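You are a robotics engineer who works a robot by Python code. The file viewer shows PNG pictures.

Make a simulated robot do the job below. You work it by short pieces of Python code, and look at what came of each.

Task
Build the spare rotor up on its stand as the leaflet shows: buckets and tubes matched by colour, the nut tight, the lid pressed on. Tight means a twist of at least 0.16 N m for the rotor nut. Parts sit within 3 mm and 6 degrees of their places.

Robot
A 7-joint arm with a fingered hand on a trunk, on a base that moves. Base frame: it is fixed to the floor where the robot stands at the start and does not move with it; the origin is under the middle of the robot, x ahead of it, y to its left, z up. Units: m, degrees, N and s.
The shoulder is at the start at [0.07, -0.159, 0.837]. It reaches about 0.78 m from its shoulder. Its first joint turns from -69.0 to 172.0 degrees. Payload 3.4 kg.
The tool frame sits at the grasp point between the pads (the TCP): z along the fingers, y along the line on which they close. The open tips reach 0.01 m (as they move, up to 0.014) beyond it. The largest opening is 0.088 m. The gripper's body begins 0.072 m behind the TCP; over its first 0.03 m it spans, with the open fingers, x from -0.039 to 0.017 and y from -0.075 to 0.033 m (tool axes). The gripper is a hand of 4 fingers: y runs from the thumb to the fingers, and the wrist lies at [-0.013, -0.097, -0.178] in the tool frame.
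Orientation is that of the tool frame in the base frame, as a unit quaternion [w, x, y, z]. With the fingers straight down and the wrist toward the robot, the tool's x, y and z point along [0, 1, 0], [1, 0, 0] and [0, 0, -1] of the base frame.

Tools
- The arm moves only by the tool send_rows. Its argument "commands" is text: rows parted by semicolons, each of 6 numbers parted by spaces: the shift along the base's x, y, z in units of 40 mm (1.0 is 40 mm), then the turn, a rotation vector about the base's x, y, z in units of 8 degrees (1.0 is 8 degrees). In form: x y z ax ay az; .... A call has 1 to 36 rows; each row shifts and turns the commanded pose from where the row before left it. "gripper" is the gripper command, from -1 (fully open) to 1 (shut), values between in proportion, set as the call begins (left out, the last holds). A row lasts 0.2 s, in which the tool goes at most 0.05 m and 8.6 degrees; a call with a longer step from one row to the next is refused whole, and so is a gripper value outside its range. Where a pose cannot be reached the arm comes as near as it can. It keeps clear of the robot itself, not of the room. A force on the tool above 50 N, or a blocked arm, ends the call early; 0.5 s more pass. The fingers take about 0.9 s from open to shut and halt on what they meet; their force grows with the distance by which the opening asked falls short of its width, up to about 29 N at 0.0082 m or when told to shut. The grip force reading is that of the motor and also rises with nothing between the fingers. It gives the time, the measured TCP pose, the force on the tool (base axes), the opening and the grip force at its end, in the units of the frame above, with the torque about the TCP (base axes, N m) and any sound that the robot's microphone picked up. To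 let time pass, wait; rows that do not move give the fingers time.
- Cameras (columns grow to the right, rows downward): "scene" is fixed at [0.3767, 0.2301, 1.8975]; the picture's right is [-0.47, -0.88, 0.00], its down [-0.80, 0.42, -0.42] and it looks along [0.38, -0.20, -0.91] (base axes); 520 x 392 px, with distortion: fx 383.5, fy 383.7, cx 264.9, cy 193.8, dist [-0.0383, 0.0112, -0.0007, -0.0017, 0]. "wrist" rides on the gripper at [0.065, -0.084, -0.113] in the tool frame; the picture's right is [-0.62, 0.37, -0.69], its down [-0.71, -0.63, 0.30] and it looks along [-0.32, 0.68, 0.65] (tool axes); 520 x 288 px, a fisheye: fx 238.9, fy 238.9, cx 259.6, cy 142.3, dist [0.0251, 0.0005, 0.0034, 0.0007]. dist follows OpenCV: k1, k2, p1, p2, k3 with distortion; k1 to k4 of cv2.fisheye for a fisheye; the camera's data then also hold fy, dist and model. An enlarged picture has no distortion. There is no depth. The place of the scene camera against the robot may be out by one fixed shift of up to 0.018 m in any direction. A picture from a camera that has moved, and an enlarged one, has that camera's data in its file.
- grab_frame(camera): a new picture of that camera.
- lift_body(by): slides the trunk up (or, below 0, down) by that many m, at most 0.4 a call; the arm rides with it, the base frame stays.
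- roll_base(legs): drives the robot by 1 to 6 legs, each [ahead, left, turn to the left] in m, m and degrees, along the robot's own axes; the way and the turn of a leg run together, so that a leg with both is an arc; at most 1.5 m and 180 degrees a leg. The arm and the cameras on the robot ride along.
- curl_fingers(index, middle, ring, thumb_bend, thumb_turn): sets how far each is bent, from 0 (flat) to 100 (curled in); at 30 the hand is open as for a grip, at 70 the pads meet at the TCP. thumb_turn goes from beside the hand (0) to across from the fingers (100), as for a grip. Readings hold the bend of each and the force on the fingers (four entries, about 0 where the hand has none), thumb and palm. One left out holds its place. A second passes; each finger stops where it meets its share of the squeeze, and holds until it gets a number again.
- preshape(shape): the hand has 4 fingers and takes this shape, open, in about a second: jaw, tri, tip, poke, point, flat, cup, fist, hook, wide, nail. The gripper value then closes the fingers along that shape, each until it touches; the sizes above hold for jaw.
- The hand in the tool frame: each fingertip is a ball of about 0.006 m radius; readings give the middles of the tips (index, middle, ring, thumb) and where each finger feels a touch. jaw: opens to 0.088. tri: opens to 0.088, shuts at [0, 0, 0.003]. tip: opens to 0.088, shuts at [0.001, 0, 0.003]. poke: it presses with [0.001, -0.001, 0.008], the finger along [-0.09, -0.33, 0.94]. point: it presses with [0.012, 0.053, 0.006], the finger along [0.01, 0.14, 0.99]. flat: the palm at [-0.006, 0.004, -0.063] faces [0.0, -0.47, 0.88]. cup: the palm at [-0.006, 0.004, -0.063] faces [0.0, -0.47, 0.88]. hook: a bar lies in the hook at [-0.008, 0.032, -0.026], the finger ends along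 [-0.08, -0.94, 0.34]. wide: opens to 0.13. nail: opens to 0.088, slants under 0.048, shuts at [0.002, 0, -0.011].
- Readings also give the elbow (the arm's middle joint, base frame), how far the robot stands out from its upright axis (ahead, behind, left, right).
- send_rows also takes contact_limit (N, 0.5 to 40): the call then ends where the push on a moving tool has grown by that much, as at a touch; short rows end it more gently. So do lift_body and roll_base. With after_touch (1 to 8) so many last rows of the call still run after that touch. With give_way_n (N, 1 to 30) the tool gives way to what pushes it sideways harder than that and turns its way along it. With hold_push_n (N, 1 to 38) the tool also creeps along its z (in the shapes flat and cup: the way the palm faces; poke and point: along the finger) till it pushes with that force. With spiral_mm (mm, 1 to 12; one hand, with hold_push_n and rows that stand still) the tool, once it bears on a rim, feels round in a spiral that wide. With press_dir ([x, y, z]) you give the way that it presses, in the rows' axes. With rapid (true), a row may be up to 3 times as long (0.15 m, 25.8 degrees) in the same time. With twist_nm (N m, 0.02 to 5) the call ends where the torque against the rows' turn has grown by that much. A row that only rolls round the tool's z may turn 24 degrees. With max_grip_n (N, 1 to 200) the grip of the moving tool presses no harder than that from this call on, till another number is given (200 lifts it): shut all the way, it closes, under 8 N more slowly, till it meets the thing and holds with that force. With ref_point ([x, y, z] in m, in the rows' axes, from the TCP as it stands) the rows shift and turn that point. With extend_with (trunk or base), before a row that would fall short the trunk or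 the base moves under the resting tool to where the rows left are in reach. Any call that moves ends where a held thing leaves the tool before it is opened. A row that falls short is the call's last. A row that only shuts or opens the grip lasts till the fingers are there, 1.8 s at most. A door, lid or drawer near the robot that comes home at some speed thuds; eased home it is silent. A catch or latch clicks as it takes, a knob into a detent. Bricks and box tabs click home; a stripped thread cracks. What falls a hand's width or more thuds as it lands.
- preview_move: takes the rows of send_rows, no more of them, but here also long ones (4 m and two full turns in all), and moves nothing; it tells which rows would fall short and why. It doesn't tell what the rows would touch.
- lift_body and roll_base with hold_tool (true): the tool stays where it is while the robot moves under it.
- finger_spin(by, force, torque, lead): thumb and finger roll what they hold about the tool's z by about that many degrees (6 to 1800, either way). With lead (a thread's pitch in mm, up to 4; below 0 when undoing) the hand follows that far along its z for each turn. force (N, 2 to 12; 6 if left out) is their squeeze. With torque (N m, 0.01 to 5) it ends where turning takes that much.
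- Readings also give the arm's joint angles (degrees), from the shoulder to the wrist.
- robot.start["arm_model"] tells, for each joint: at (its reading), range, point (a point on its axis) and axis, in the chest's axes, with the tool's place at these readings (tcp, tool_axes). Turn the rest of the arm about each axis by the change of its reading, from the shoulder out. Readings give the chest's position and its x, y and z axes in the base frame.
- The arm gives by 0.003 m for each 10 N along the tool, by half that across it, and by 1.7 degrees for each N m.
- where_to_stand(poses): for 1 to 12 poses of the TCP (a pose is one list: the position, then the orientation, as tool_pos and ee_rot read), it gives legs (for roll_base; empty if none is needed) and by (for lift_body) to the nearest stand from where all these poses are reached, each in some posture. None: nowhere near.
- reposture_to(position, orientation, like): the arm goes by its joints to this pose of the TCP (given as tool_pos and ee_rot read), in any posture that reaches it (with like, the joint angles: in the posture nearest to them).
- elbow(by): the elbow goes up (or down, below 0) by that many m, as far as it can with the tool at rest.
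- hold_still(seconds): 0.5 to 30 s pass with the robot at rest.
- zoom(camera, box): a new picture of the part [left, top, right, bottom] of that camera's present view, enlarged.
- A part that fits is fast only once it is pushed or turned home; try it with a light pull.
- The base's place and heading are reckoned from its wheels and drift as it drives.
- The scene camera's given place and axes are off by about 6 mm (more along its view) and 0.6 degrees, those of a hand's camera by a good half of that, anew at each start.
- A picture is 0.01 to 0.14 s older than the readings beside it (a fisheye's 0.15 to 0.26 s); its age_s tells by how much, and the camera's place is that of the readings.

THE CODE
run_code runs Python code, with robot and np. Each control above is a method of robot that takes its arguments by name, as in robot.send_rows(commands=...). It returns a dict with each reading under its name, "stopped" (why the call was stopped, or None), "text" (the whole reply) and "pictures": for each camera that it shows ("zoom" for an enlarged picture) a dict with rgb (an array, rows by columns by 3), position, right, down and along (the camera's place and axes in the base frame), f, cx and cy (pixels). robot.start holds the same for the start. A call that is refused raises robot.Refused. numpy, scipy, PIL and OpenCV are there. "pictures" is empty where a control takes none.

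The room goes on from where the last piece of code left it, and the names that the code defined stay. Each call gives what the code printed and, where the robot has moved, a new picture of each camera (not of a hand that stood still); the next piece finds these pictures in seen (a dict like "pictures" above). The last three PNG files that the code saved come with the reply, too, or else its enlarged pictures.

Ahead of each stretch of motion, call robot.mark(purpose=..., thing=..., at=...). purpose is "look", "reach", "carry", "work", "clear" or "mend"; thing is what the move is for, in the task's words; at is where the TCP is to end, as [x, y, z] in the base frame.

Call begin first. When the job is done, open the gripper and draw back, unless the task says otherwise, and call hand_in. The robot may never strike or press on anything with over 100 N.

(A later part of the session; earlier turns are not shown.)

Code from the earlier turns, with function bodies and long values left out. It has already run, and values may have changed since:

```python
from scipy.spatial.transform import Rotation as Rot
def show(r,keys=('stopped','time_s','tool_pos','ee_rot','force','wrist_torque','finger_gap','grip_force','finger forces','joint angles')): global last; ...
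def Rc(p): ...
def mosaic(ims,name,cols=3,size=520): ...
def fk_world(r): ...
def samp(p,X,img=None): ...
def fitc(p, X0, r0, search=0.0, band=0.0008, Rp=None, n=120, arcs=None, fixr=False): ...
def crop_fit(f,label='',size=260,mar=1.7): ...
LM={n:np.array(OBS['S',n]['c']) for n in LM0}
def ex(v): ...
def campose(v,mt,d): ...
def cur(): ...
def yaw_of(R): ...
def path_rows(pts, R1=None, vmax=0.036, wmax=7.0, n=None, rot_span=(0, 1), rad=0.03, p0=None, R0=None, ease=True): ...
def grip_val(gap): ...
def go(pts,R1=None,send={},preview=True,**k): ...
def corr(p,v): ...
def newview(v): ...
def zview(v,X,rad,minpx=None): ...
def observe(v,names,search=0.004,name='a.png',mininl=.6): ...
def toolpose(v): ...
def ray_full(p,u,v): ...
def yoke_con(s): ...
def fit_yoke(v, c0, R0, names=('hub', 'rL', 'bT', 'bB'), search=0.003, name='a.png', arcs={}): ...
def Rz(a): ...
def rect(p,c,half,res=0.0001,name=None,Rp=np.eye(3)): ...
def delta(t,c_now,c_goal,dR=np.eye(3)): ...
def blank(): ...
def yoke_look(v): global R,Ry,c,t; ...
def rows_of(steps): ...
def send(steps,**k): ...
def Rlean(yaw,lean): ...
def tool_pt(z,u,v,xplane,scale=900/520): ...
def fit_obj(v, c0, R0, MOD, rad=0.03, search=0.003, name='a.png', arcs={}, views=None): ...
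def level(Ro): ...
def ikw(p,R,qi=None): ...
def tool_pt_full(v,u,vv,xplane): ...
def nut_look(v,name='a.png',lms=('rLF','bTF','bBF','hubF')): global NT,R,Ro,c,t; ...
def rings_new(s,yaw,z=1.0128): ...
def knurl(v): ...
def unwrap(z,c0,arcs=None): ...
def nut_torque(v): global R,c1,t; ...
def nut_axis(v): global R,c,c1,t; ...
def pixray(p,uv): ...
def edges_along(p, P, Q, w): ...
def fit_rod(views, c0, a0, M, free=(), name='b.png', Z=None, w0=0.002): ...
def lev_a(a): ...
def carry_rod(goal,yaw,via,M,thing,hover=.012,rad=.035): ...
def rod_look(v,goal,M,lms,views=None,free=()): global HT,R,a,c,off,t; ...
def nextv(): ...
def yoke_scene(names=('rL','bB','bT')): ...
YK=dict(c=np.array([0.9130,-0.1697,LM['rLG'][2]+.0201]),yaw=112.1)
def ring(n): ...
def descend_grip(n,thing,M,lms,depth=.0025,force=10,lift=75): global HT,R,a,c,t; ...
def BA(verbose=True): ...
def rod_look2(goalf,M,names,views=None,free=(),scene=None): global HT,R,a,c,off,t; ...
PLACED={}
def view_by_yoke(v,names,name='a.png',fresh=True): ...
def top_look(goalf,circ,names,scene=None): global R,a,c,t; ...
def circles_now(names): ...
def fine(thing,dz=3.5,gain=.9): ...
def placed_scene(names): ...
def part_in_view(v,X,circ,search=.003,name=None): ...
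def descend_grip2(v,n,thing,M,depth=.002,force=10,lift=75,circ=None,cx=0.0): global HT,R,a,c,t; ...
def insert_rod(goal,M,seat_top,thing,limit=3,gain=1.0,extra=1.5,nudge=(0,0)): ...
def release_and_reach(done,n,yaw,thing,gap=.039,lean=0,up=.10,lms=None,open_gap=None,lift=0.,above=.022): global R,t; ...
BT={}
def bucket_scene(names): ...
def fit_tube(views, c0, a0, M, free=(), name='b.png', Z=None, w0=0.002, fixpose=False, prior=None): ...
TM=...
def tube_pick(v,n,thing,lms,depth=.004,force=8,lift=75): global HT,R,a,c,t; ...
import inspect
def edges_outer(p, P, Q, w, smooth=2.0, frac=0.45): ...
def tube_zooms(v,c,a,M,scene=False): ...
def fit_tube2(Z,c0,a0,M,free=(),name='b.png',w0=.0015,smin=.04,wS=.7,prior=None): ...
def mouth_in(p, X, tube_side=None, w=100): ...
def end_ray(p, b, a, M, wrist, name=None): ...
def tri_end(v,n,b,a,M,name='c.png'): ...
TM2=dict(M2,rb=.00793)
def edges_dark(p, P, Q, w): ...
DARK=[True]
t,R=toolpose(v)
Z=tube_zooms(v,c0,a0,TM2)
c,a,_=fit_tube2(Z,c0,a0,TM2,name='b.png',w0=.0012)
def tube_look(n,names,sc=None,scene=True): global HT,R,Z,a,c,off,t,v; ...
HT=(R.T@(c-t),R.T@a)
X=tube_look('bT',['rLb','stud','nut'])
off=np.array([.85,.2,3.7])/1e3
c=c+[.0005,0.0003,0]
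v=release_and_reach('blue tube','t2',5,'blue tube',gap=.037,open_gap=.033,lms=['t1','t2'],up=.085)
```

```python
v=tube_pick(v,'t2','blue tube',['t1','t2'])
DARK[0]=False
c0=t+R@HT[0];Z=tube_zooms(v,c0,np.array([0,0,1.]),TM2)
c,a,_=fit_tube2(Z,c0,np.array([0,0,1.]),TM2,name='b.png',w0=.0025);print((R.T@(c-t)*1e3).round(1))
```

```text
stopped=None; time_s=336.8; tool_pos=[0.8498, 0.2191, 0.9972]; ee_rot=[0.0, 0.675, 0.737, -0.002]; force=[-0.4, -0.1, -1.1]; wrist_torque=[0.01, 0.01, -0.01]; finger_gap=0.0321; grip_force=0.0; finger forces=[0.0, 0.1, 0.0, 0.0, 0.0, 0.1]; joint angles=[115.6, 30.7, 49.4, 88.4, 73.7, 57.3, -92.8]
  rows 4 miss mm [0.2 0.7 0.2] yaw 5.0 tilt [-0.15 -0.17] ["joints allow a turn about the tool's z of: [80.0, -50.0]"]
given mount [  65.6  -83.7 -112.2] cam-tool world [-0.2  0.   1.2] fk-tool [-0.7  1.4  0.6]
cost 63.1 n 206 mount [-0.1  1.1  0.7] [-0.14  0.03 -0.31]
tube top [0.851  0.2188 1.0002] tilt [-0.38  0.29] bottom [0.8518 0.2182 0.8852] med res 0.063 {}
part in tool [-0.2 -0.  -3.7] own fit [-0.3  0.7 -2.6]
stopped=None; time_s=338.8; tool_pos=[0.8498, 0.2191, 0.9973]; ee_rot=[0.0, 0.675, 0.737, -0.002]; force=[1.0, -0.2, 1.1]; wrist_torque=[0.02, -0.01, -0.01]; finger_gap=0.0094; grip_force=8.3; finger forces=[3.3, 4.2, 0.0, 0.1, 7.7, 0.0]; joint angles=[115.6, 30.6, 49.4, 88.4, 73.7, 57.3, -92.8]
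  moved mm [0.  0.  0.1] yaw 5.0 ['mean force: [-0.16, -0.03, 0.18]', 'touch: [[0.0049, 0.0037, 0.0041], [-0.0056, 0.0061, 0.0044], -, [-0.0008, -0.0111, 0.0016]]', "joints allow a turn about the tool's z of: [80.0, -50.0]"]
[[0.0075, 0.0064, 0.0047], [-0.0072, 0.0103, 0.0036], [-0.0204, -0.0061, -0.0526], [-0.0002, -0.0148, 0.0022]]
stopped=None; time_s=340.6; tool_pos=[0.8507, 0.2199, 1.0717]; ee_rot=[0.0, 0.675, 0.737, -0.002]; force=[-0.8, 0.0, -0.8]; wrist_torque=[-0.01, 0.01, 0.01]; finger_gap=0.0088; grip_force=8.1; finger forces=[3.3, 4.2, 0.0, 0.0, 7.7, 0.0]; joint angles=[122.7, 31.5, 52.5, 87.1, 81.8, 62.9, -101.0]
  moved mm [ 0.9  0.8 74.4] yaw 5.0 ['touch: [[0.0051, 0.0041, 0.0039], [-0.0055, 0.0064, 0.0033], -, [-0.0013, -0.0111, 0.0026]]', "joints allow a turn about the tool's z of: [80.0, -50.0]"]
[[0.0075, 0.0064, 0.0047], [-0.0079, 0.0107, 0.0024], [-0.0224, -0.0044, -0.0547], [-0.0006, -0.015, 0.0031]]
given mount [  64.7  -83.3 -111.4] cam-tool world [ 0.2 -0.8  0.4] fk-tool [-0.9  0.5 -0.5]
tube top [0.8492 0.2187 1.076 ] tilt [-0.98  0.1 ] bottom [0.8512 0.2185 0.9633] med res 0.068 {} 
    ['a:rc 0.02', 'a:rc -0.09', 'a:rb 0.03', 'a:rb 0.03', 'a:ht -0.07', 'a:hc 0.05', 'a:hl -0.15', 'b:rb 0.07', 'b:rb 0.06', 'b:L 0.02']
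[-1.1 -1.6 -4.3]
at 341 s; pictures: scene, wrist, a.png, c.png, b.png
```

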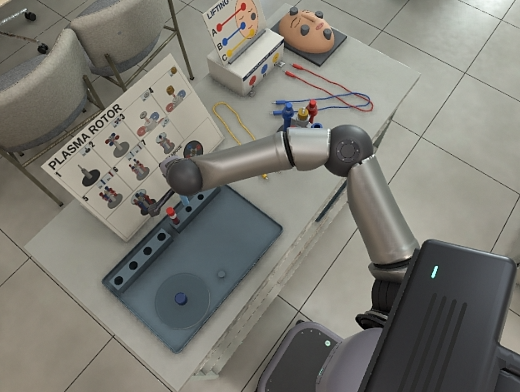

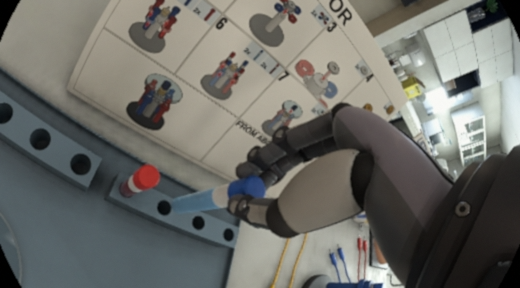

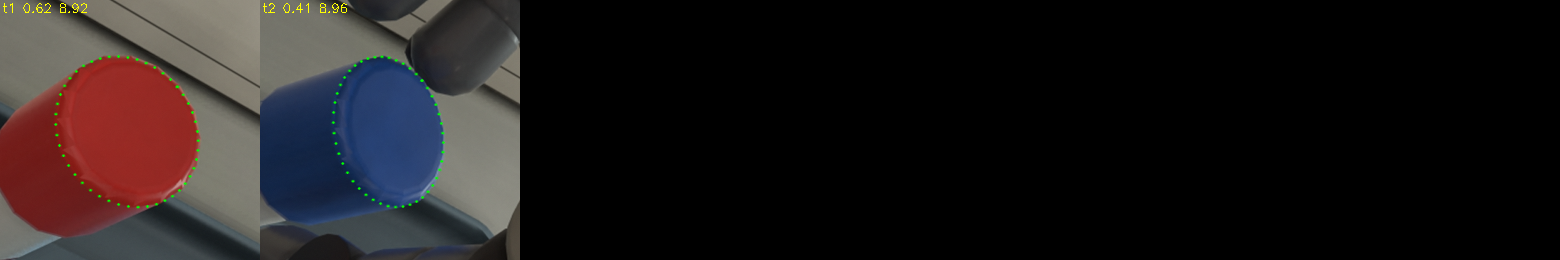

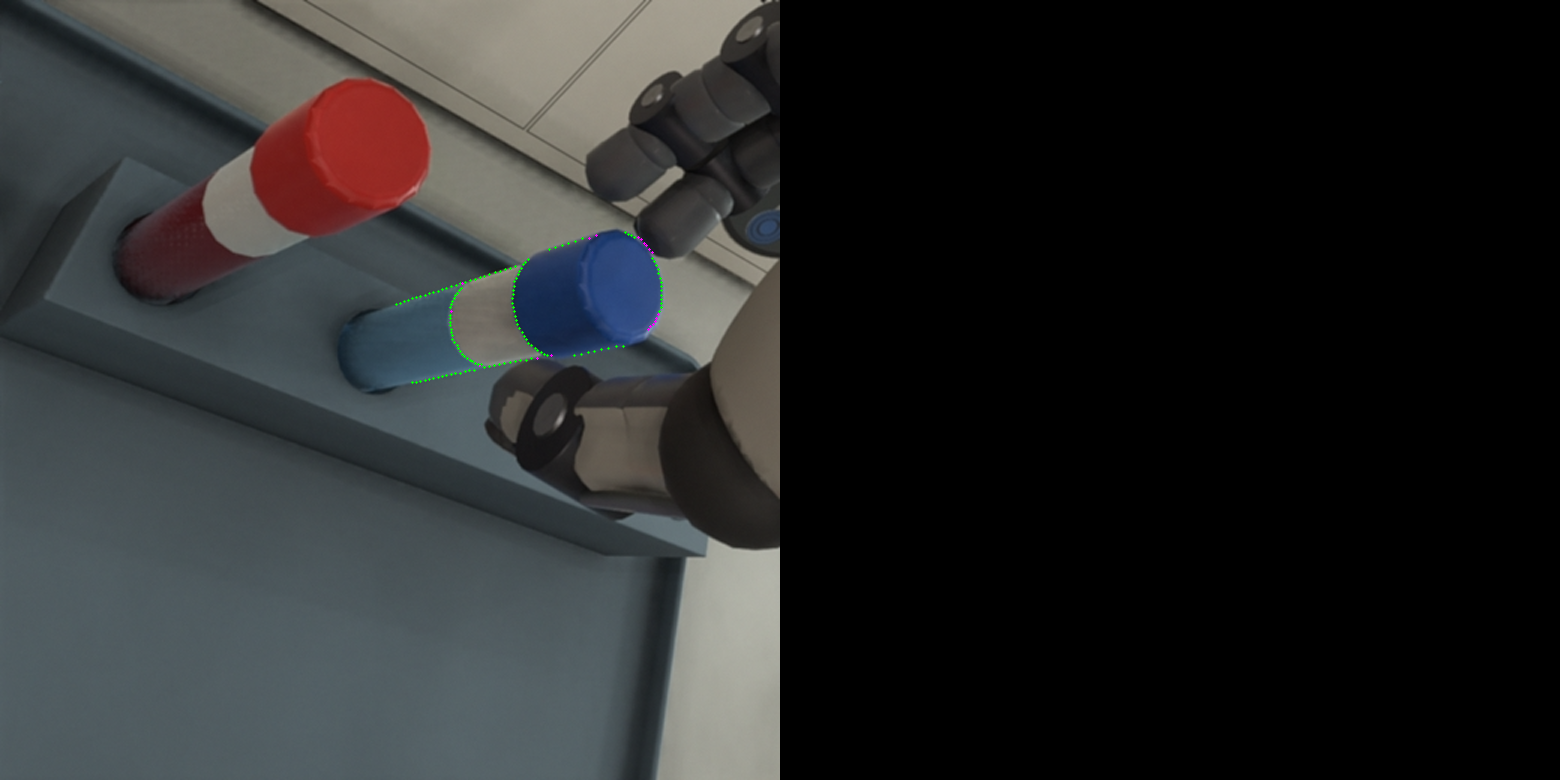

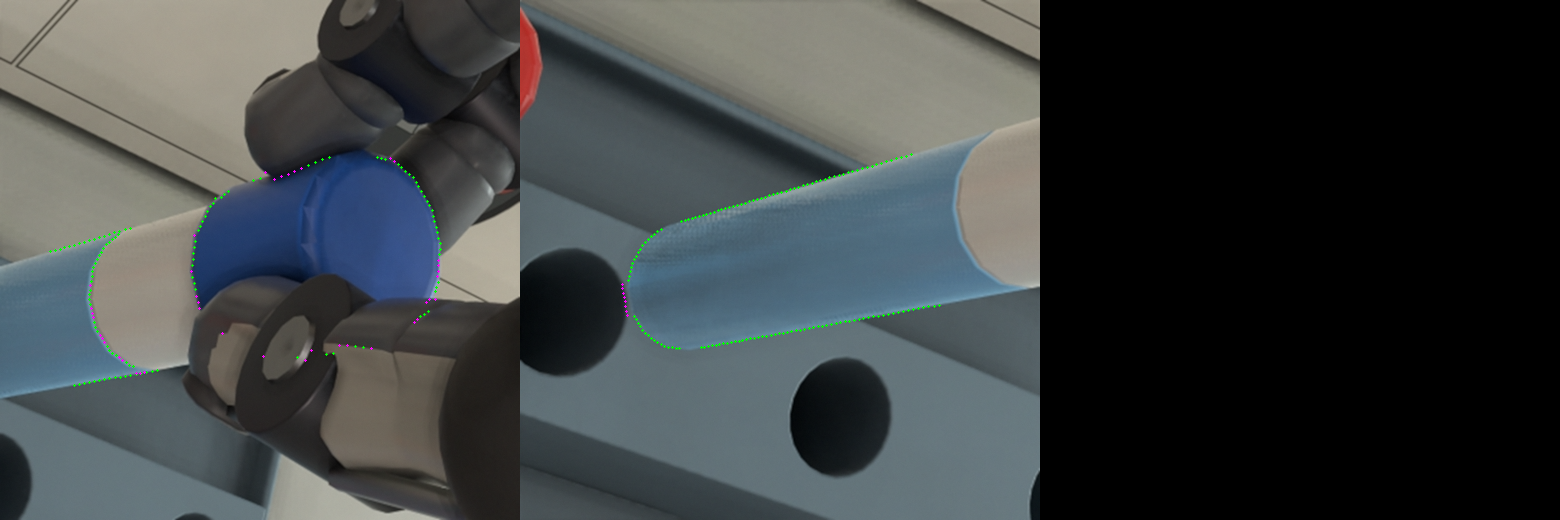

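```python
HT=(R.T@(c-t),R.T@a);p=cur()[0]
carry_rod(BT['bB'],-33,[[p[0],p[1]-.04,1.13],1.15],TM2,'blue tube',hover=.007,rad=.035)
X=tube_look('bB',['rLb','stud','nut'],sc=['rL'])
```

```text
stopped=None; time_s=344.0; tool_pos=[0.8692, -0.193, 1.1208]; ee_rot=[-0.008, 0.878, 0.478, -0.007]; force=[0.2, 0.1, 1.0]; wrist_torque=[-0.01, 0.02, 0.0]; finger_gap=0.0095; grip_force=7.9; finger forces=[4.1, 4.4, 0.0, 0.0, 7.8, 0.0]; joint angles=[155.3, 87.8, 42.7, 94.6, 60.8, 91.7, -118.9]
miss [-1.8 -1.7  1.1] [[0.0075, 0.0064, 0.0047], [-0.0079, 0.0107, 0.0024], [-0.0224, -0.0044, -0.0547], [0.0007, -0.0141, 0.0022]]
rL True (array([ 0.8913, -0.1267,  1.0044]), np.float64(8.49), np.float64(1.0))
given mount [  65.7  -85.1 -110.7] cam-tool world [-1.2  1.  -0.3] fk-tool [-1.1  0.4  0.9]
   rLb 1.0 [-0.01 -0.01 -0.01] 0.02
   stud 0.95 [ 0.06 -0.    0.02] -0.02
   nut 0.9 [-0.1   0.06 -0.04] -0.03
view shift [-0.4  0.6  0.8] [ 0.02 -0.   -0.08]
carried over [-2.53 -1.52  8.85]
tube top [ 0.8677 -0.1931  1.1258] tilt [ 1.71 -0.41] bottom [ 0.8644 -0.1923  1.0132] med res 0.05 {} 
    ['a:rc 0.17', 'a:rc -0.20', 'a:rb 0.00', 'a:rb -0.05', 'a:ht -0.00', 'a:hc 0.13', 'a:hl -0.06', 'b:rb 0.04', 'b:rb 0.03', 'b:L 0.01']
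W79 top in tool [-1.2 -0.6 -4.2] end - mouth by hand camera [-4.71 -0.88  8.79]
   W79 mouth - known [-0.12  0.28  0.  ] 0.03 [69, 106] end [-4.63 -1.19  8.8 ] 0.02
   S mouth - known [-0.    0.04  0.  ] 0.06 [72, 109] end [-4.78 -0.91  8.75] 0.09
   end - mouth by both views [-4.57 -1.23  8.38] gap 0.27
at 344 s; pictures: scene, wrist, b.png, c.png
```

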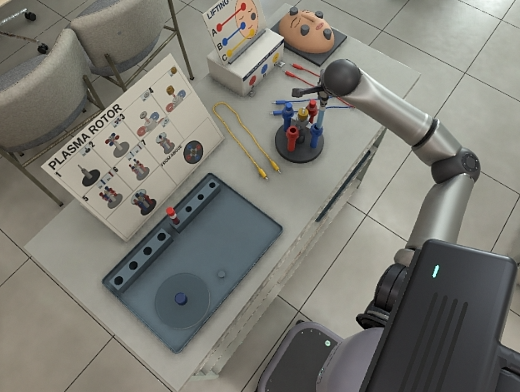

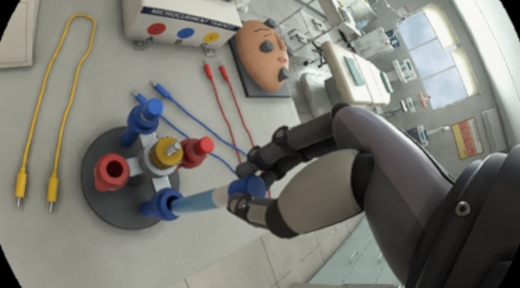

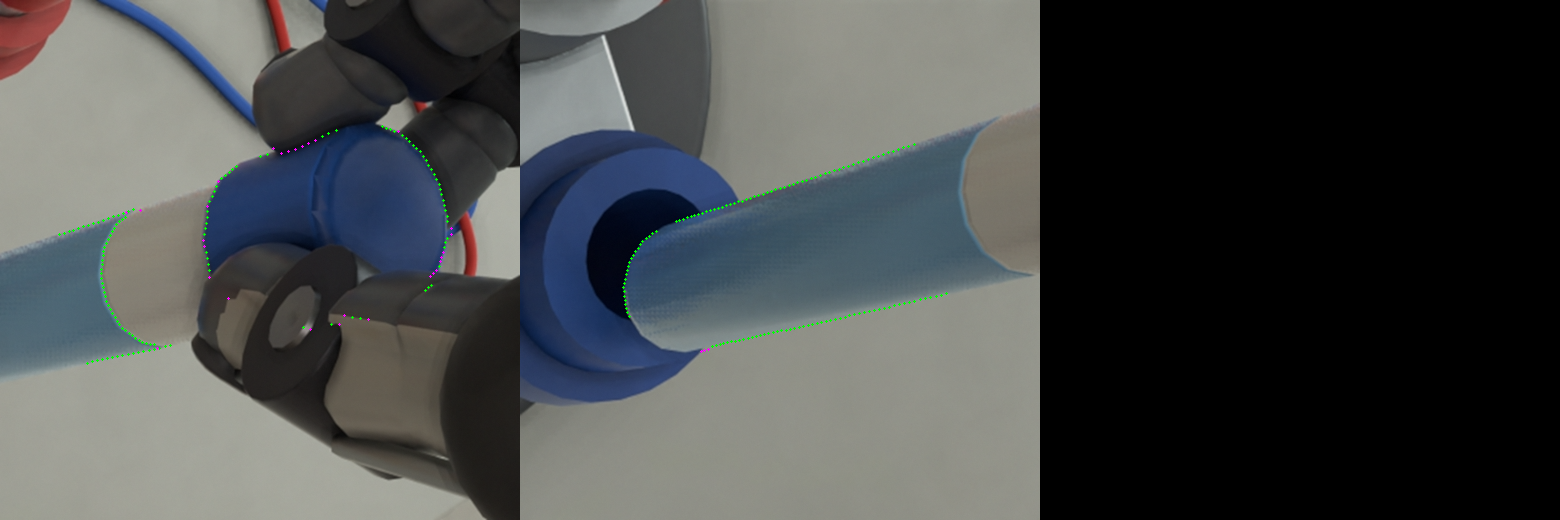

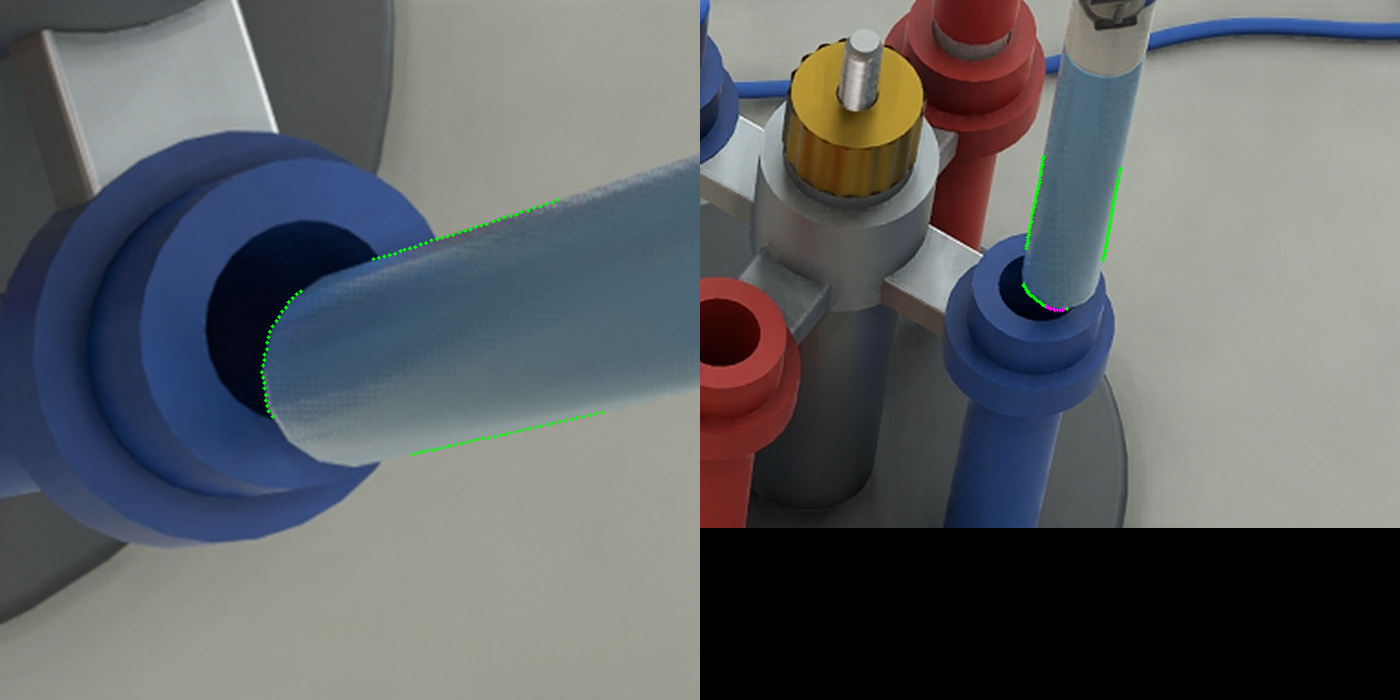

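```python
def fine_level(thing,dz=3.3,gain=.9):
    dR=lev_a(a);b=c-TM2['L']*a;d=(t-b)@(dR-np.eye(3)).T*1e3;ob=off*1e3;d=d+np.array([-ob[0],-ob[1],-(ob[2]-dz)]);d[:2]*=gain
    rv=np.degrees(Rot.from_matrix(dR).as_rotvec());print('step',d.round(2),rv.round(2))
    robot.mark(purpose='carry',thing=thing,at=(cur()[0]+d/1e3).round(4).tolist())
    return send([np.r_[d/2,rv/2],np.r_[d/2,rv/2],(0,0,0)])
off=np.array([-4.6,-1.2,8.55])/1e3
fine_level('blue tube')
X=tube_look('bB',['rLb','stud','nut'])
```

```text
step [ 1.23  1.79 -5.17] [-0.41 -1.71  0.  ]
stopped=None; time_s=344.8; tool_pos=[0.8706, -0.1912, 1.1159]; ee_rot=[0.003, 0.878, 0.478, 0.005]; force=[0.1, -0.1, -0.8]; wrist_torque=[0.01, -0.01, -0.02]; finger_gap=0.0095; grip_force=8.0; finger forces=[4.2, 4.4, 0.1, 0.1, 7.8, 0.0]; joint angles=[155.0, 88.9, 42.4, 96.5, 58.6, 90.7, -117.4]
  moved mm [ 1.4  1.8 -4.9] yaw -32.9 ['touch: [[0.0048, 0.0039, 0.0037], [-0.0061, 0.0068, 0.0034], -, [0.0001, -0.0097, 0.0014]]', "joints allow a turn about the tool's z of: [100.0, -40.0]"]
given mount [  67.1  -84.6 -110.7] cam-tool world [-0.   1.9 -0.3] fk-tool [-0.8  1.1  0.5]
   rLb 1.0 [-0.03  0.01 -0.02] 0.03
   stud 0.98 [ 0.11 -0.05  0.04] -0.01
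   nut 0.88 [-0.11  0.12 -0.05] 0.03
view shift [-1.3  0.2 -0.3] [0.02 0.02 0.04]
carried over [-0.82 -0.27  2.79]
tube top [ 0.8681 -0.1916  1.1198] tilt [0.02 0.07] bottom [ 0.8681 -0.1917  1.0072] med res 0.045 {} 
    ['a:rc 0.18', 'a:rc -0.33', 'a:rb -0.03', 'a:rb -0.04', 'a:ht 0.01', 'a:hc 0.10', 'a:hl -0.08', 'b:rb 0.04', 'b:rb 0.02', 'b:L -0.00']
W80 top in tool [-1.1 -0.6 -4.2] end - mouth by hand camera [-0.99 -0.32  2.79]
   W80 mouth - known [0.05 0.19 0.  ] 0.03 [71, 110] end [-1.06 -0.52  2.79] 0.03
   S mouth - known [0.   0.05 0.  ] 0.05 [75, 108] end [-0.05  0.05  3.1 ] 0.06
   end - mouth by both views [-1.55  1.16  5.93] gap 0.45
at 345 s; pictures: scene, wrist, b.png, c.png
```

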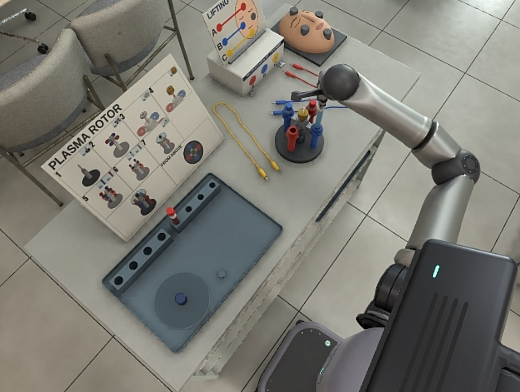

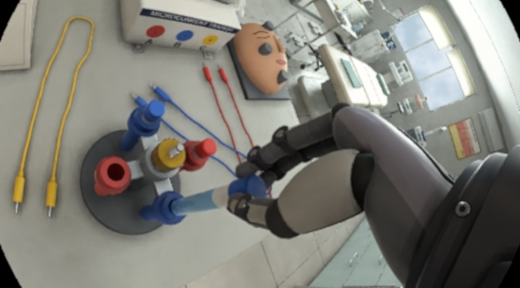

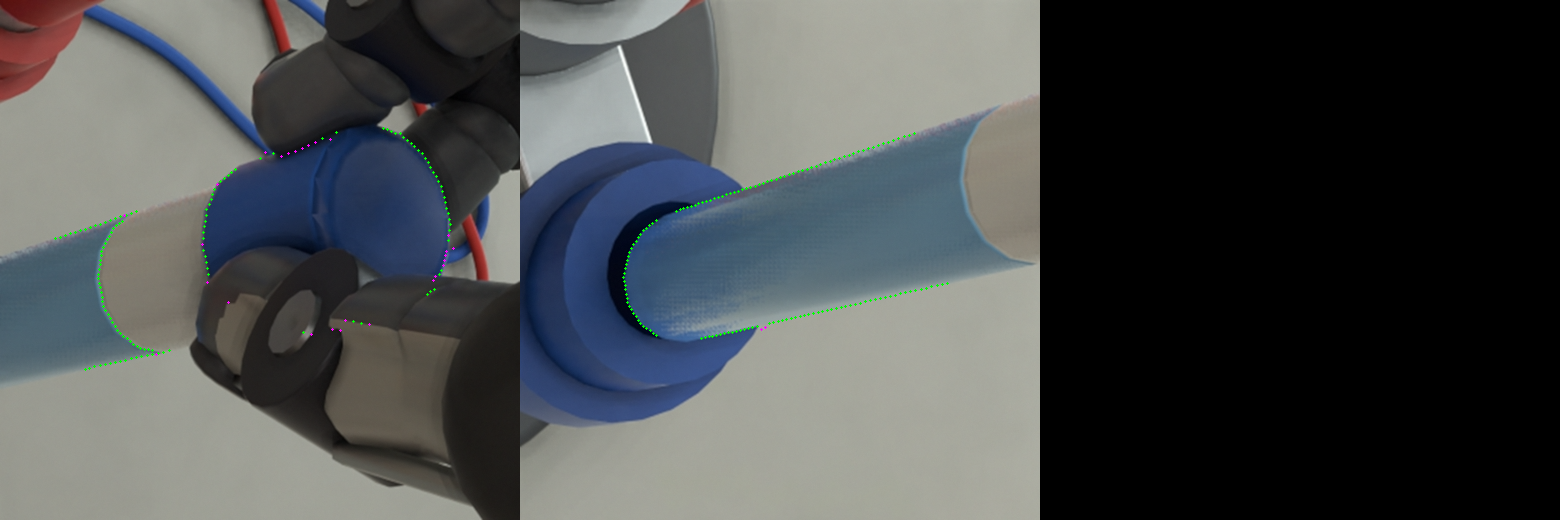

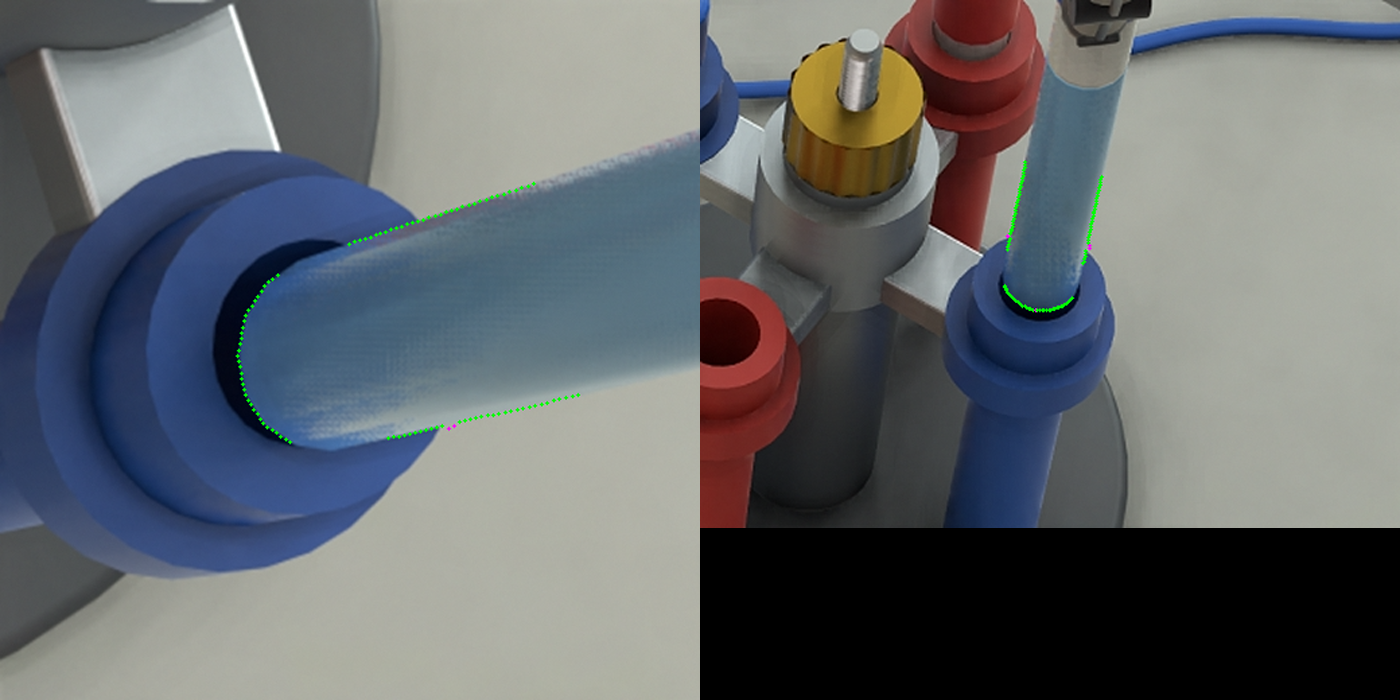

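```python
X=tube_look('bB',['rLb','stud','nut'])
```

```text
given mount [  67.1  -84.6 -110.7] cam-tool world [-0.   1.9 -0.3] fk-tool [-0.8  1.1  0.5]
   rLb 1.0 [-0.03  0.01 -0.02] 0.03
   stud 0.98 [ 0.11 -0.05  0.04] -0.01
   nut 0.88 [-0.11  0.12 -0.05] 0.03
view shift [-1.3  0.2 -0.3] [0.02 0.02 0.04]
carried over [-0.98 -0.32  2.79]
tube top [ 0.8682 -0.1916  1.1198] tilt [0.02 0.07] bottom [ 0.8681 -0.1917  1.0071] med res 0.044 {} 
    ['a:rc 0.18', 'a:rc -0.23', 'a:rb -0.02', 'a:rb -0.04', 'a:ht 0.00', 'a:hc 0.10', 'a:hl -0.08', 'b:rb 0.04', 'b:rb 0.02', 'b:L -0.00']
W81 top in tool [-1.1 -0.6 -4.2] end - mouth by hand camera [-0.99 -0.32  2.78]
   W81 mouth - known [0.05 0.19 0.  ] 0.03 [71, 108] end [-1.05 -0.53  2.79] 0.03
   S mouth - known [0.   0.05 0.  ] 0.05 [75, 109] end [-0.04  0.05  3.1 ] 0.07
   end - mouth by both views [-1.54  1.16  5.92] gap 0.45
at 345 s; pictures: b.png, c.png
```

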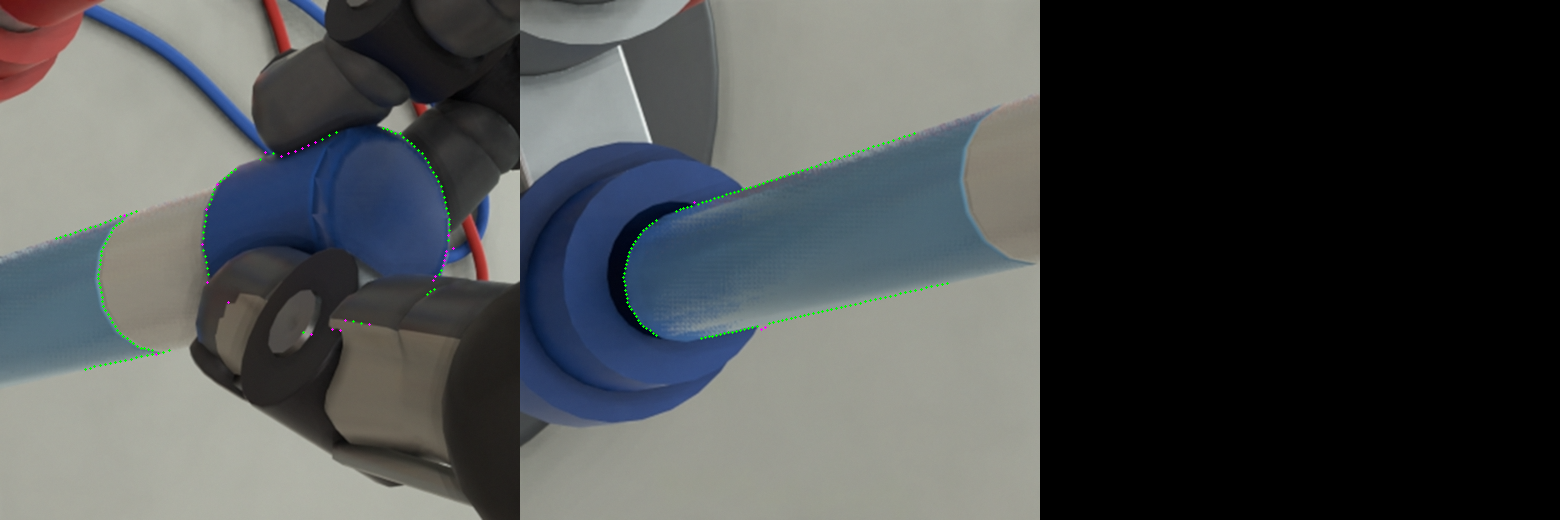

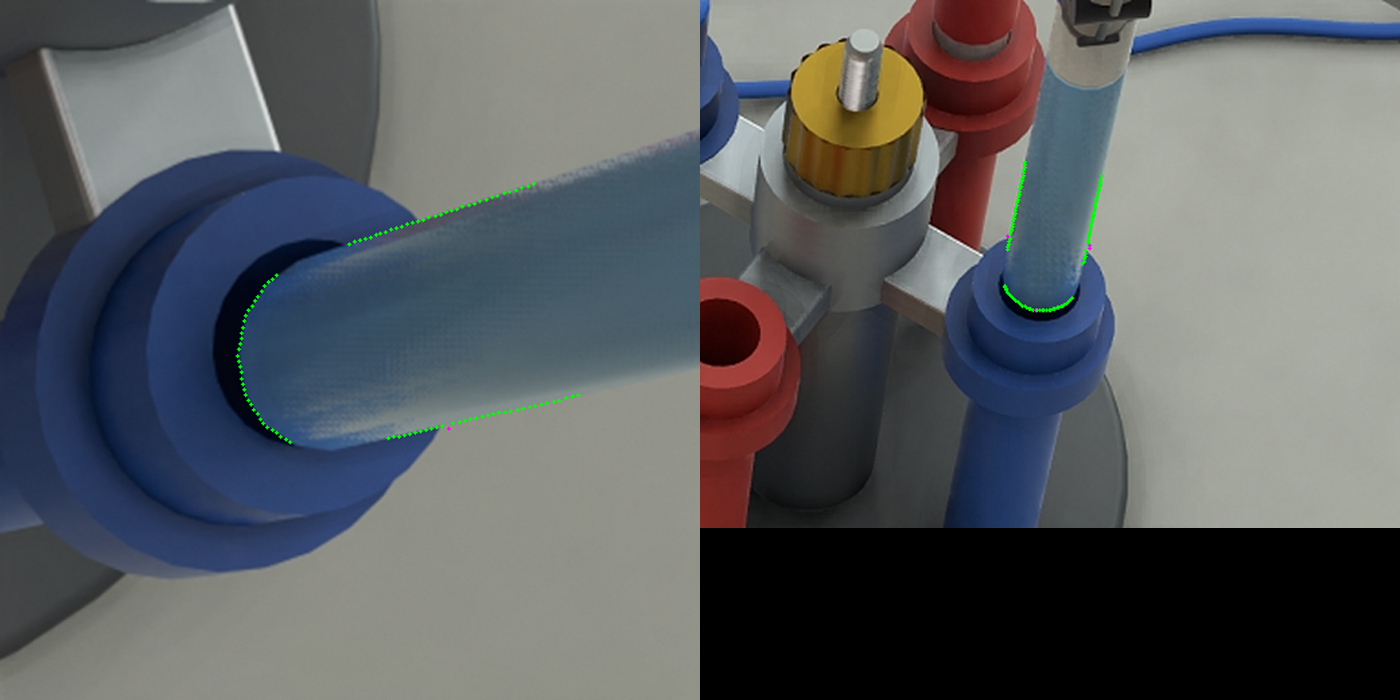

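```python
show(robot.hold_still(seconds=.5))
X=tube_look('bB',['rLb','stud','nut'])
```

```text
stopped=None; time_s=345.3; tool_pos=[0.8708, -0.1913, 1.1157]; ee_rot=[0.003, 0.878, 0.478, 0.006]; force=[0.1, -0.3, -0.8]; wrist_torque=[0.01, -0.02, 0.01]; finger_gap=0.0095; grip_force=7.5; finger forces=[4.2, 4.6, 0.1, 0.0, 7.8, 0.0]; joint angles=[155.0, 88.9, 42.4, 96.6, 58.5, 90.6, -117.3]
given mount [  67.2  -84.5 -110.6] cam-tool world [ 0.1  2.  -0.4] fk-tool [-0.7  1.7  1. ]
   rLb 1.0 [ 0.01 -0.01  0.01] 0.03
   stud 0.98 [ 0.02 -0.01  0.01] -0.03
   nut 0.88 [-0.12  0.09 -0.05] -0.02
view shift [-0.4  0.6 -0.9] [ 0.    0.   -0.02]
carried over [0.34 0.05 1.98]
tube top [ 0.8693 -0.1913  1.119 ] tilt [-0.06  0.01] bottom [ 0.8694 -0.1913  1.0063] med res 0.044 {} 
    ['a:rc 0.19', 'a:rc -0.22', 'a:rb -0.02', 'a:rb -0.02', 'a:ht 0.00', 'a:hc 0.09', 'a:hl -0.08', 'b:rb 0.04', 'b:rb 0.03', 'b:L 0.00']
W82 top in tool [-1.1 -0.6 -4.2] end - mouth by hand camera [0.29 0.08 1.97]
   W82 mouth - known [-0.08  0.27  0.  ] 0.02 [75, 109] end [ 0.36 -0.2   1.98] 0.03
   S mouth - known [-0.    0.05  0.  ] 0.06 [75, 108] end [ 0.89 -0.11  2.36] 0.06
   end - mouth by both views [0.06 0.66 3.89] gap 0.04
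at 345 s; pictures: scene, wrist, b.png, c.png
```

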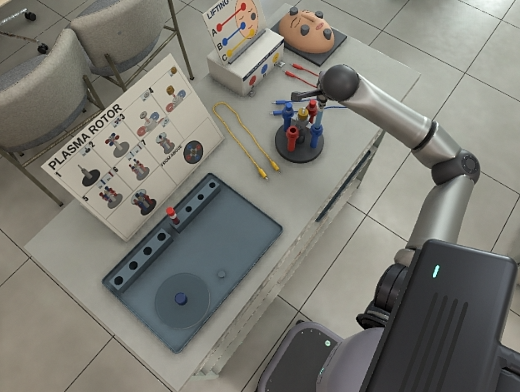

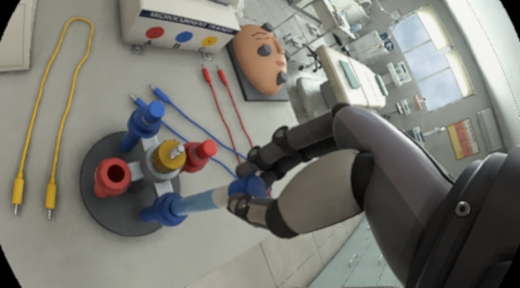

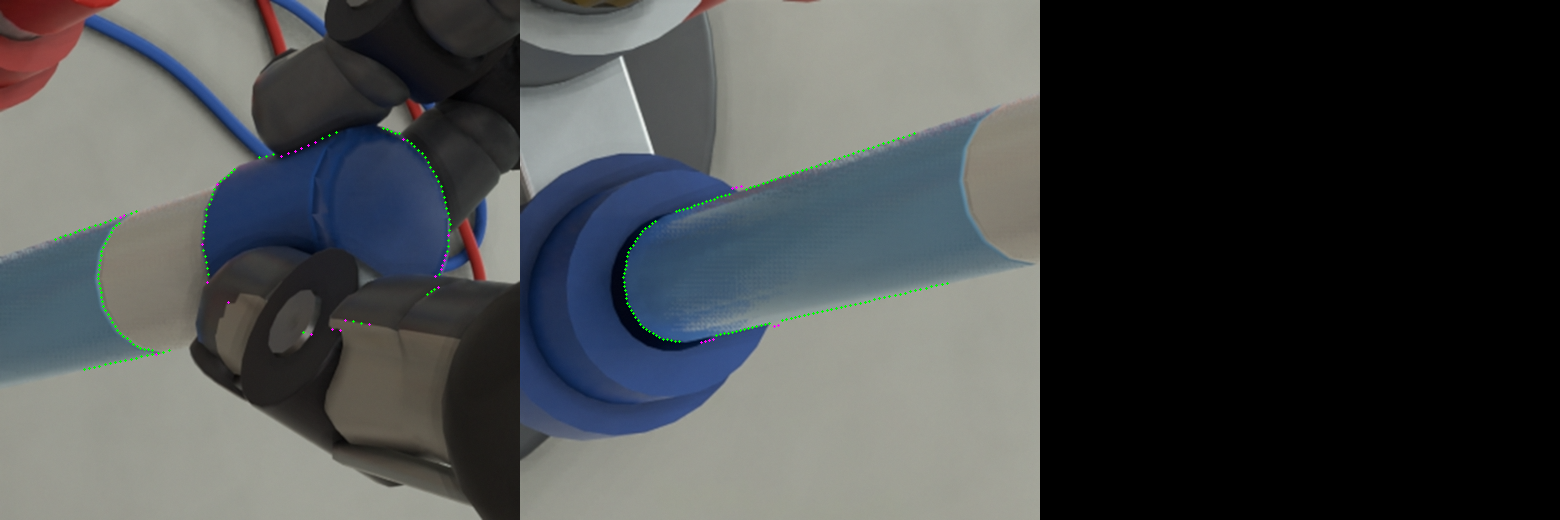

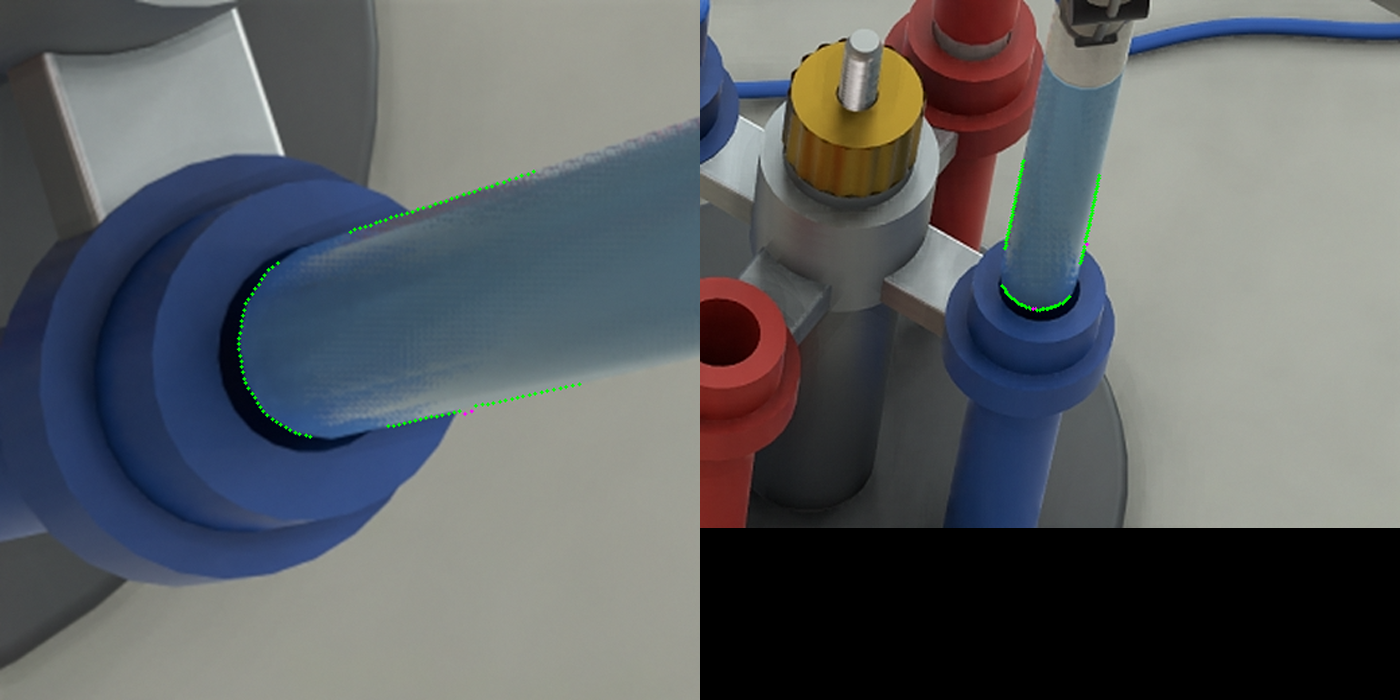

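```python
off=np.array([.12,.48,3.4])/1e3;c=c+[-.0002,.0004,.001]
r=insert_rod(BT['bB'],TM2,.021,'blue tube',limit=2.5,gain=.9)
```

```text
stopped=stopped in row 22: the force on the tool changed by as much as was asked; the commanded pose now lies on the row's line, as far along as the tool got; time_s=350.5; tool_pos=[0.8708, -0.1908, 1.023]; ee_rot=[0.003, 0.878, 0.478, 0.006]; force=[-0.2, 0.8, 1.0]; wrist_torque=[0.0, 0.03, 0.01]; finger_gap=0.0095; grip_force=7.7; finger forces=[4.0, 4.9, 0.0, 0.0, 7.7, 0.0]; joint angles=[145.9, 94.2, 38.0, 100.0, 52.1, 79.9, -110.2]
  moved mm [  0.    0.5 -92.7] yaw -32.9 ['touch: [[0.0047, 0.0045, 0.0036], [-0.0061, 0.0072, 0.003], -, [-0.0012, -0.0097, 0.0019]]', "joints allow a turn about the tool's z of: [110.0, -40.0]", "stopped in row 22: the force on the tool changed by as much as was asked; the commanded pose now lies on the row's line, as far along as the tool got"]
at 351 s; pictures: scene, wrist
```

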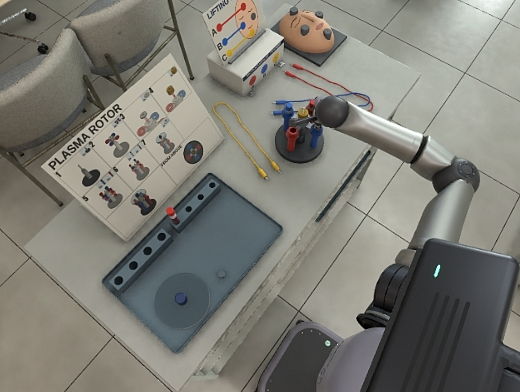

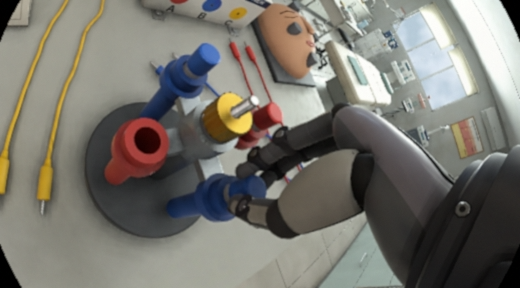

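```python
v=release_and_reach('blue tube','t1',5,'red tube',gap=.037,open_gap=.033,lms=['t1'],up=.085)
```

```text
stopped=None; time_s=351.9; tool_pos=[0.8708, -0.1908, 1.0225]; ee_rot=[0.003, 0.878, 0.478, 0.006]; force=[-0.3, -0.3, -0.6]; wrist_torque=[0.0, 0.02, 0.0]; finger_gap=0.0323; grip_force=0.0; finger forces=[0.0, 0.0, 0.1, 0.0, 0.0, 0.0]; joint angles=[145.9, 94.3, 37.9, 100.0, 52.1, 79.9, -110.1]
  moved mm [ 0.   0.  -0.5] yaw -32.9 ['mean force: [-0.25, -0.02, 0.65]', "joints allow a turn about the tool's z of: [110.0, -40.0]"]
stopped=None; time_s=355.9; tool_pos=[0.8309, 0.2654, 1.0242]; ee_rot=[-0.001, 0.676, 0.737, 0.001]; force=[0.1, 0.5, -0.2]; wrist_torque=[-0.01, 0.04, -0.04]; finger_gap=0.0354; grip_force=0.0; finger forces=[0.0, 0.0, 0.0, 0.1, 0.0, 0.0]; joint angles=[115.8, 24.2, 53.4, 84.9, 77.2, 61.7, -92.0]
miss [-1.8  3.1  0.9] [[0.0068, 0.0247, 0.0043], [-0.0074, 0.0236, 0.0031], [-0.0212, -0.0062, -0.0472], [-0.0006, -0.0246, 0.002]]
given mount [  64.8  -83.6 -110.2] cam-tool world [-0.1 -0.7 -0.8] fk-tool [ 0.1  0.1 -1.1]
cost 63.1 n 206 mount [-0.1  1.1  0.7] [-0.14  0.03 -0.31]
W83 seen [] part in tool [-3.3  1.5 22.9] view [0. 0. 0.]
at 356 s; pictures: scene, wrist, a.png
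```

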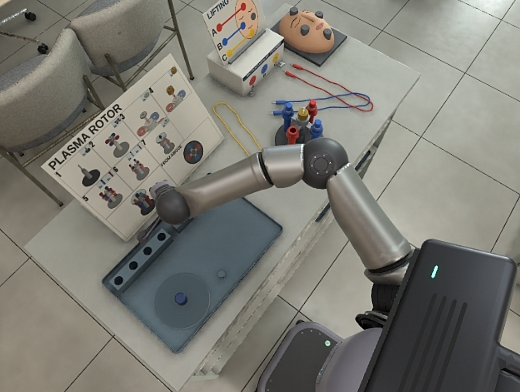

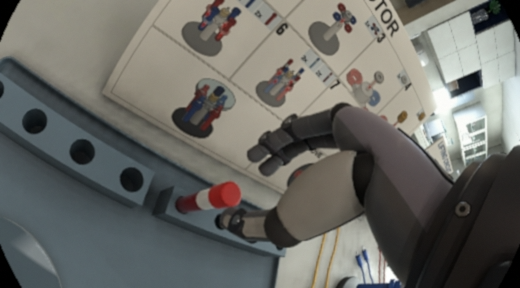

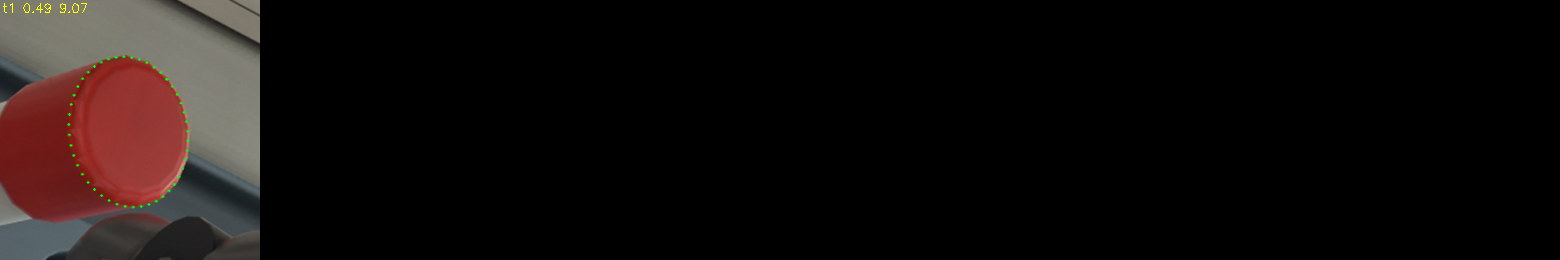

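```python
observe(v,['t1'],search=.004,name=None,mininl=.4);BA(False);t,R=toolpose(v);print((R.T@(LM['t1']-t)*1e3).round(1))
c,a,_=fit_tube([v],LM['t1'],np.array([0,0,1.]),dict(TM,SID=[(.002,.014,'rc'),(.024,.065,'rb')]),name='c.png');print((R.T@(c-t)*1e3).round(1))
src=inspect.getsource(tube_pick).replace('mininl=.5','mininl=.35');exec(src)
assert np.abs(c-LM['t1']).max()<.0025
v=tube_pick(v,'t1','red tube',['t1'])
DARK[0]=False
c0=t+R@np.array([.0005,0,-.005]);Z=tube_zooms(v,c0,np.array([0,0,1.]),TM2)
c,a,_=fit_tube2(Z,c0,np.array([0,0,1.]),TM2,name='b.png',w0=.0025);print((R.T@(c-t)*1e3).round(1))
```

```text
cost 64.2 n 207 mount [-0.1  1.   0.7] [-0.14  0.03 -0.31]
[-2.2  1.2 23.6]
tube top [0.8326 0.2625 1.0012] tilt [-0.02 -0.35] bottom [0.8326 0.2632 0.8862] med res 0.075 {}
[-2.   1.2 23.5]
stopped=None; time_s=357.6; tool_pos=[0.8341, 0.2606, 0.9963]; ee_rot=[-0.001, 0.677, 0.736, 0.001]; force=[0.3, 0.1, 0.2]; wrist_torque=[-0.03, -0.03, 0.0]; finger_gap=0.0316; grip_force=0.1; finger forces=[0.0, 0.0, 0.1, 0.1, 0.0, 0.0]; joint angles=[113.1, 24.0, 51.7, 84.5, 74.6, 59.2, -89.8]
  rows 4 miss mm [ 1.8 -2.8 -0.3] yaw 4.8 tilt [-0.01  0.16] ["joints allow a turn about the tool's z of: [70.0, -50.0]"]
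given mount [  65.8  -82.4 -111.7] cam-tool world [1.1 0.4 0.7] fk-tool [ 0.7  1.  -1.6]
cost 64.4 n 208 mount [-0.1  1.   0.7] [-0.14  0.03 -0.31]
tube top [0.8326 0.2623 1.0013] tilt [ 0.07 -0.27] bottom [0.8325 0.2629 0.8863] med res 0.103 {}
part in tool [ 1.6 -1.4 -5.2] own fit [ 1.6 -1.5 -5.2]
stopped=None; time_s=359.0; tool_pos=[0.8325, 0.2631, 0.9958]; ee_rot=[-0.001, 0.677, 0.736, 0.001]; force=[0.4, 0.3, 0.0]; wrist_torque=[0.0, 0.04, 0.0]; finger_gap=0.0127; grip_force=8.5; finger forces=[2.6, 4.1, 0.1, 0.0, 6.4, 0.0]; joint angles=[113.2, 23.8, 51.8, 84.6, 74.7, 59.4, -89.6]
  moved mm [-1.6  2.5 -0.5] yaw 4.8 ['mean force: [0.01, -0.32, 0.16]', 'touch: [[0.0046, 0.0068, 0.0026], [-0.0054, 0.0077, 0.0034], -, [0.0, -0.009, 0.0022]]', "joints allow a turn about the tool's z of: [70.0, -50.0]"]
[[0.0076, 0.0097, 0.0034], [-0.0077, 0.0111, 0.0029], [-0.0203, -0.0062, -0.0489], [-0.0002, -0.0144, 0.0017]]
stopped=None; time_s=360.8; tool_pos=[0.8329, 0.2629, 1.0705]; ee_rot=[-0.002, 0.676, 0.737, 0.001]; force=[-0.1, 0.2, 0.1]; wrist_torque=[0.0, -0.02, -0.03]; finger_gap=0.0124; grip_force=8.4; finger forces=[3.3, 4.3, 0.1, 0.0, 7.1, 0.0]; joint angles=[119.3, 25.4, 56.7, 83.8, 81.1, 65.8, -97.4]
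  moved mm [ 0.4 -0.2 74.7] yaw 4.9 ['touch: [[0.0044, 0.0071, 0.0034], [-0.0051, 0.0069, 0.0037], -, [-0.0002, -0.0102, 0.0022]]', "joints allow a turn about the tool's z of: [70.0, -50.0]"]
[[0.0076, 0.0097, 0.0034], [-0.0077, 0.0111, 0.0029], [-0.0205, -0.0051, -0.0558], [-0.0002, -0.0144, 0.0017]]
given mount [  65.5  -84.5 -111.8] cam-tool world [-1.  -0.1  0.8] fk-tool [-0.8  1.3  1.3]
tube top [0.833  0.2629 1.0756] tilt [ 1.02 -0.62] bottom [0.831  0.2641 0.963 ] med res 0.052 {} 
    ['a:rc 0.36', 'a:rc 0.01', 'a:rb -0.00', 'a:rb -0.03', 'a:ht -0.05', 'a:hc 0.04', 'a:hl -0.08', 'b:rb 0.05', 'b:rb 0.08', 'b:L -0.02']
[-0.   0.1 -5.1]
at 361 s; pictures: scene, wrist, a.png, c.png, b.png
```

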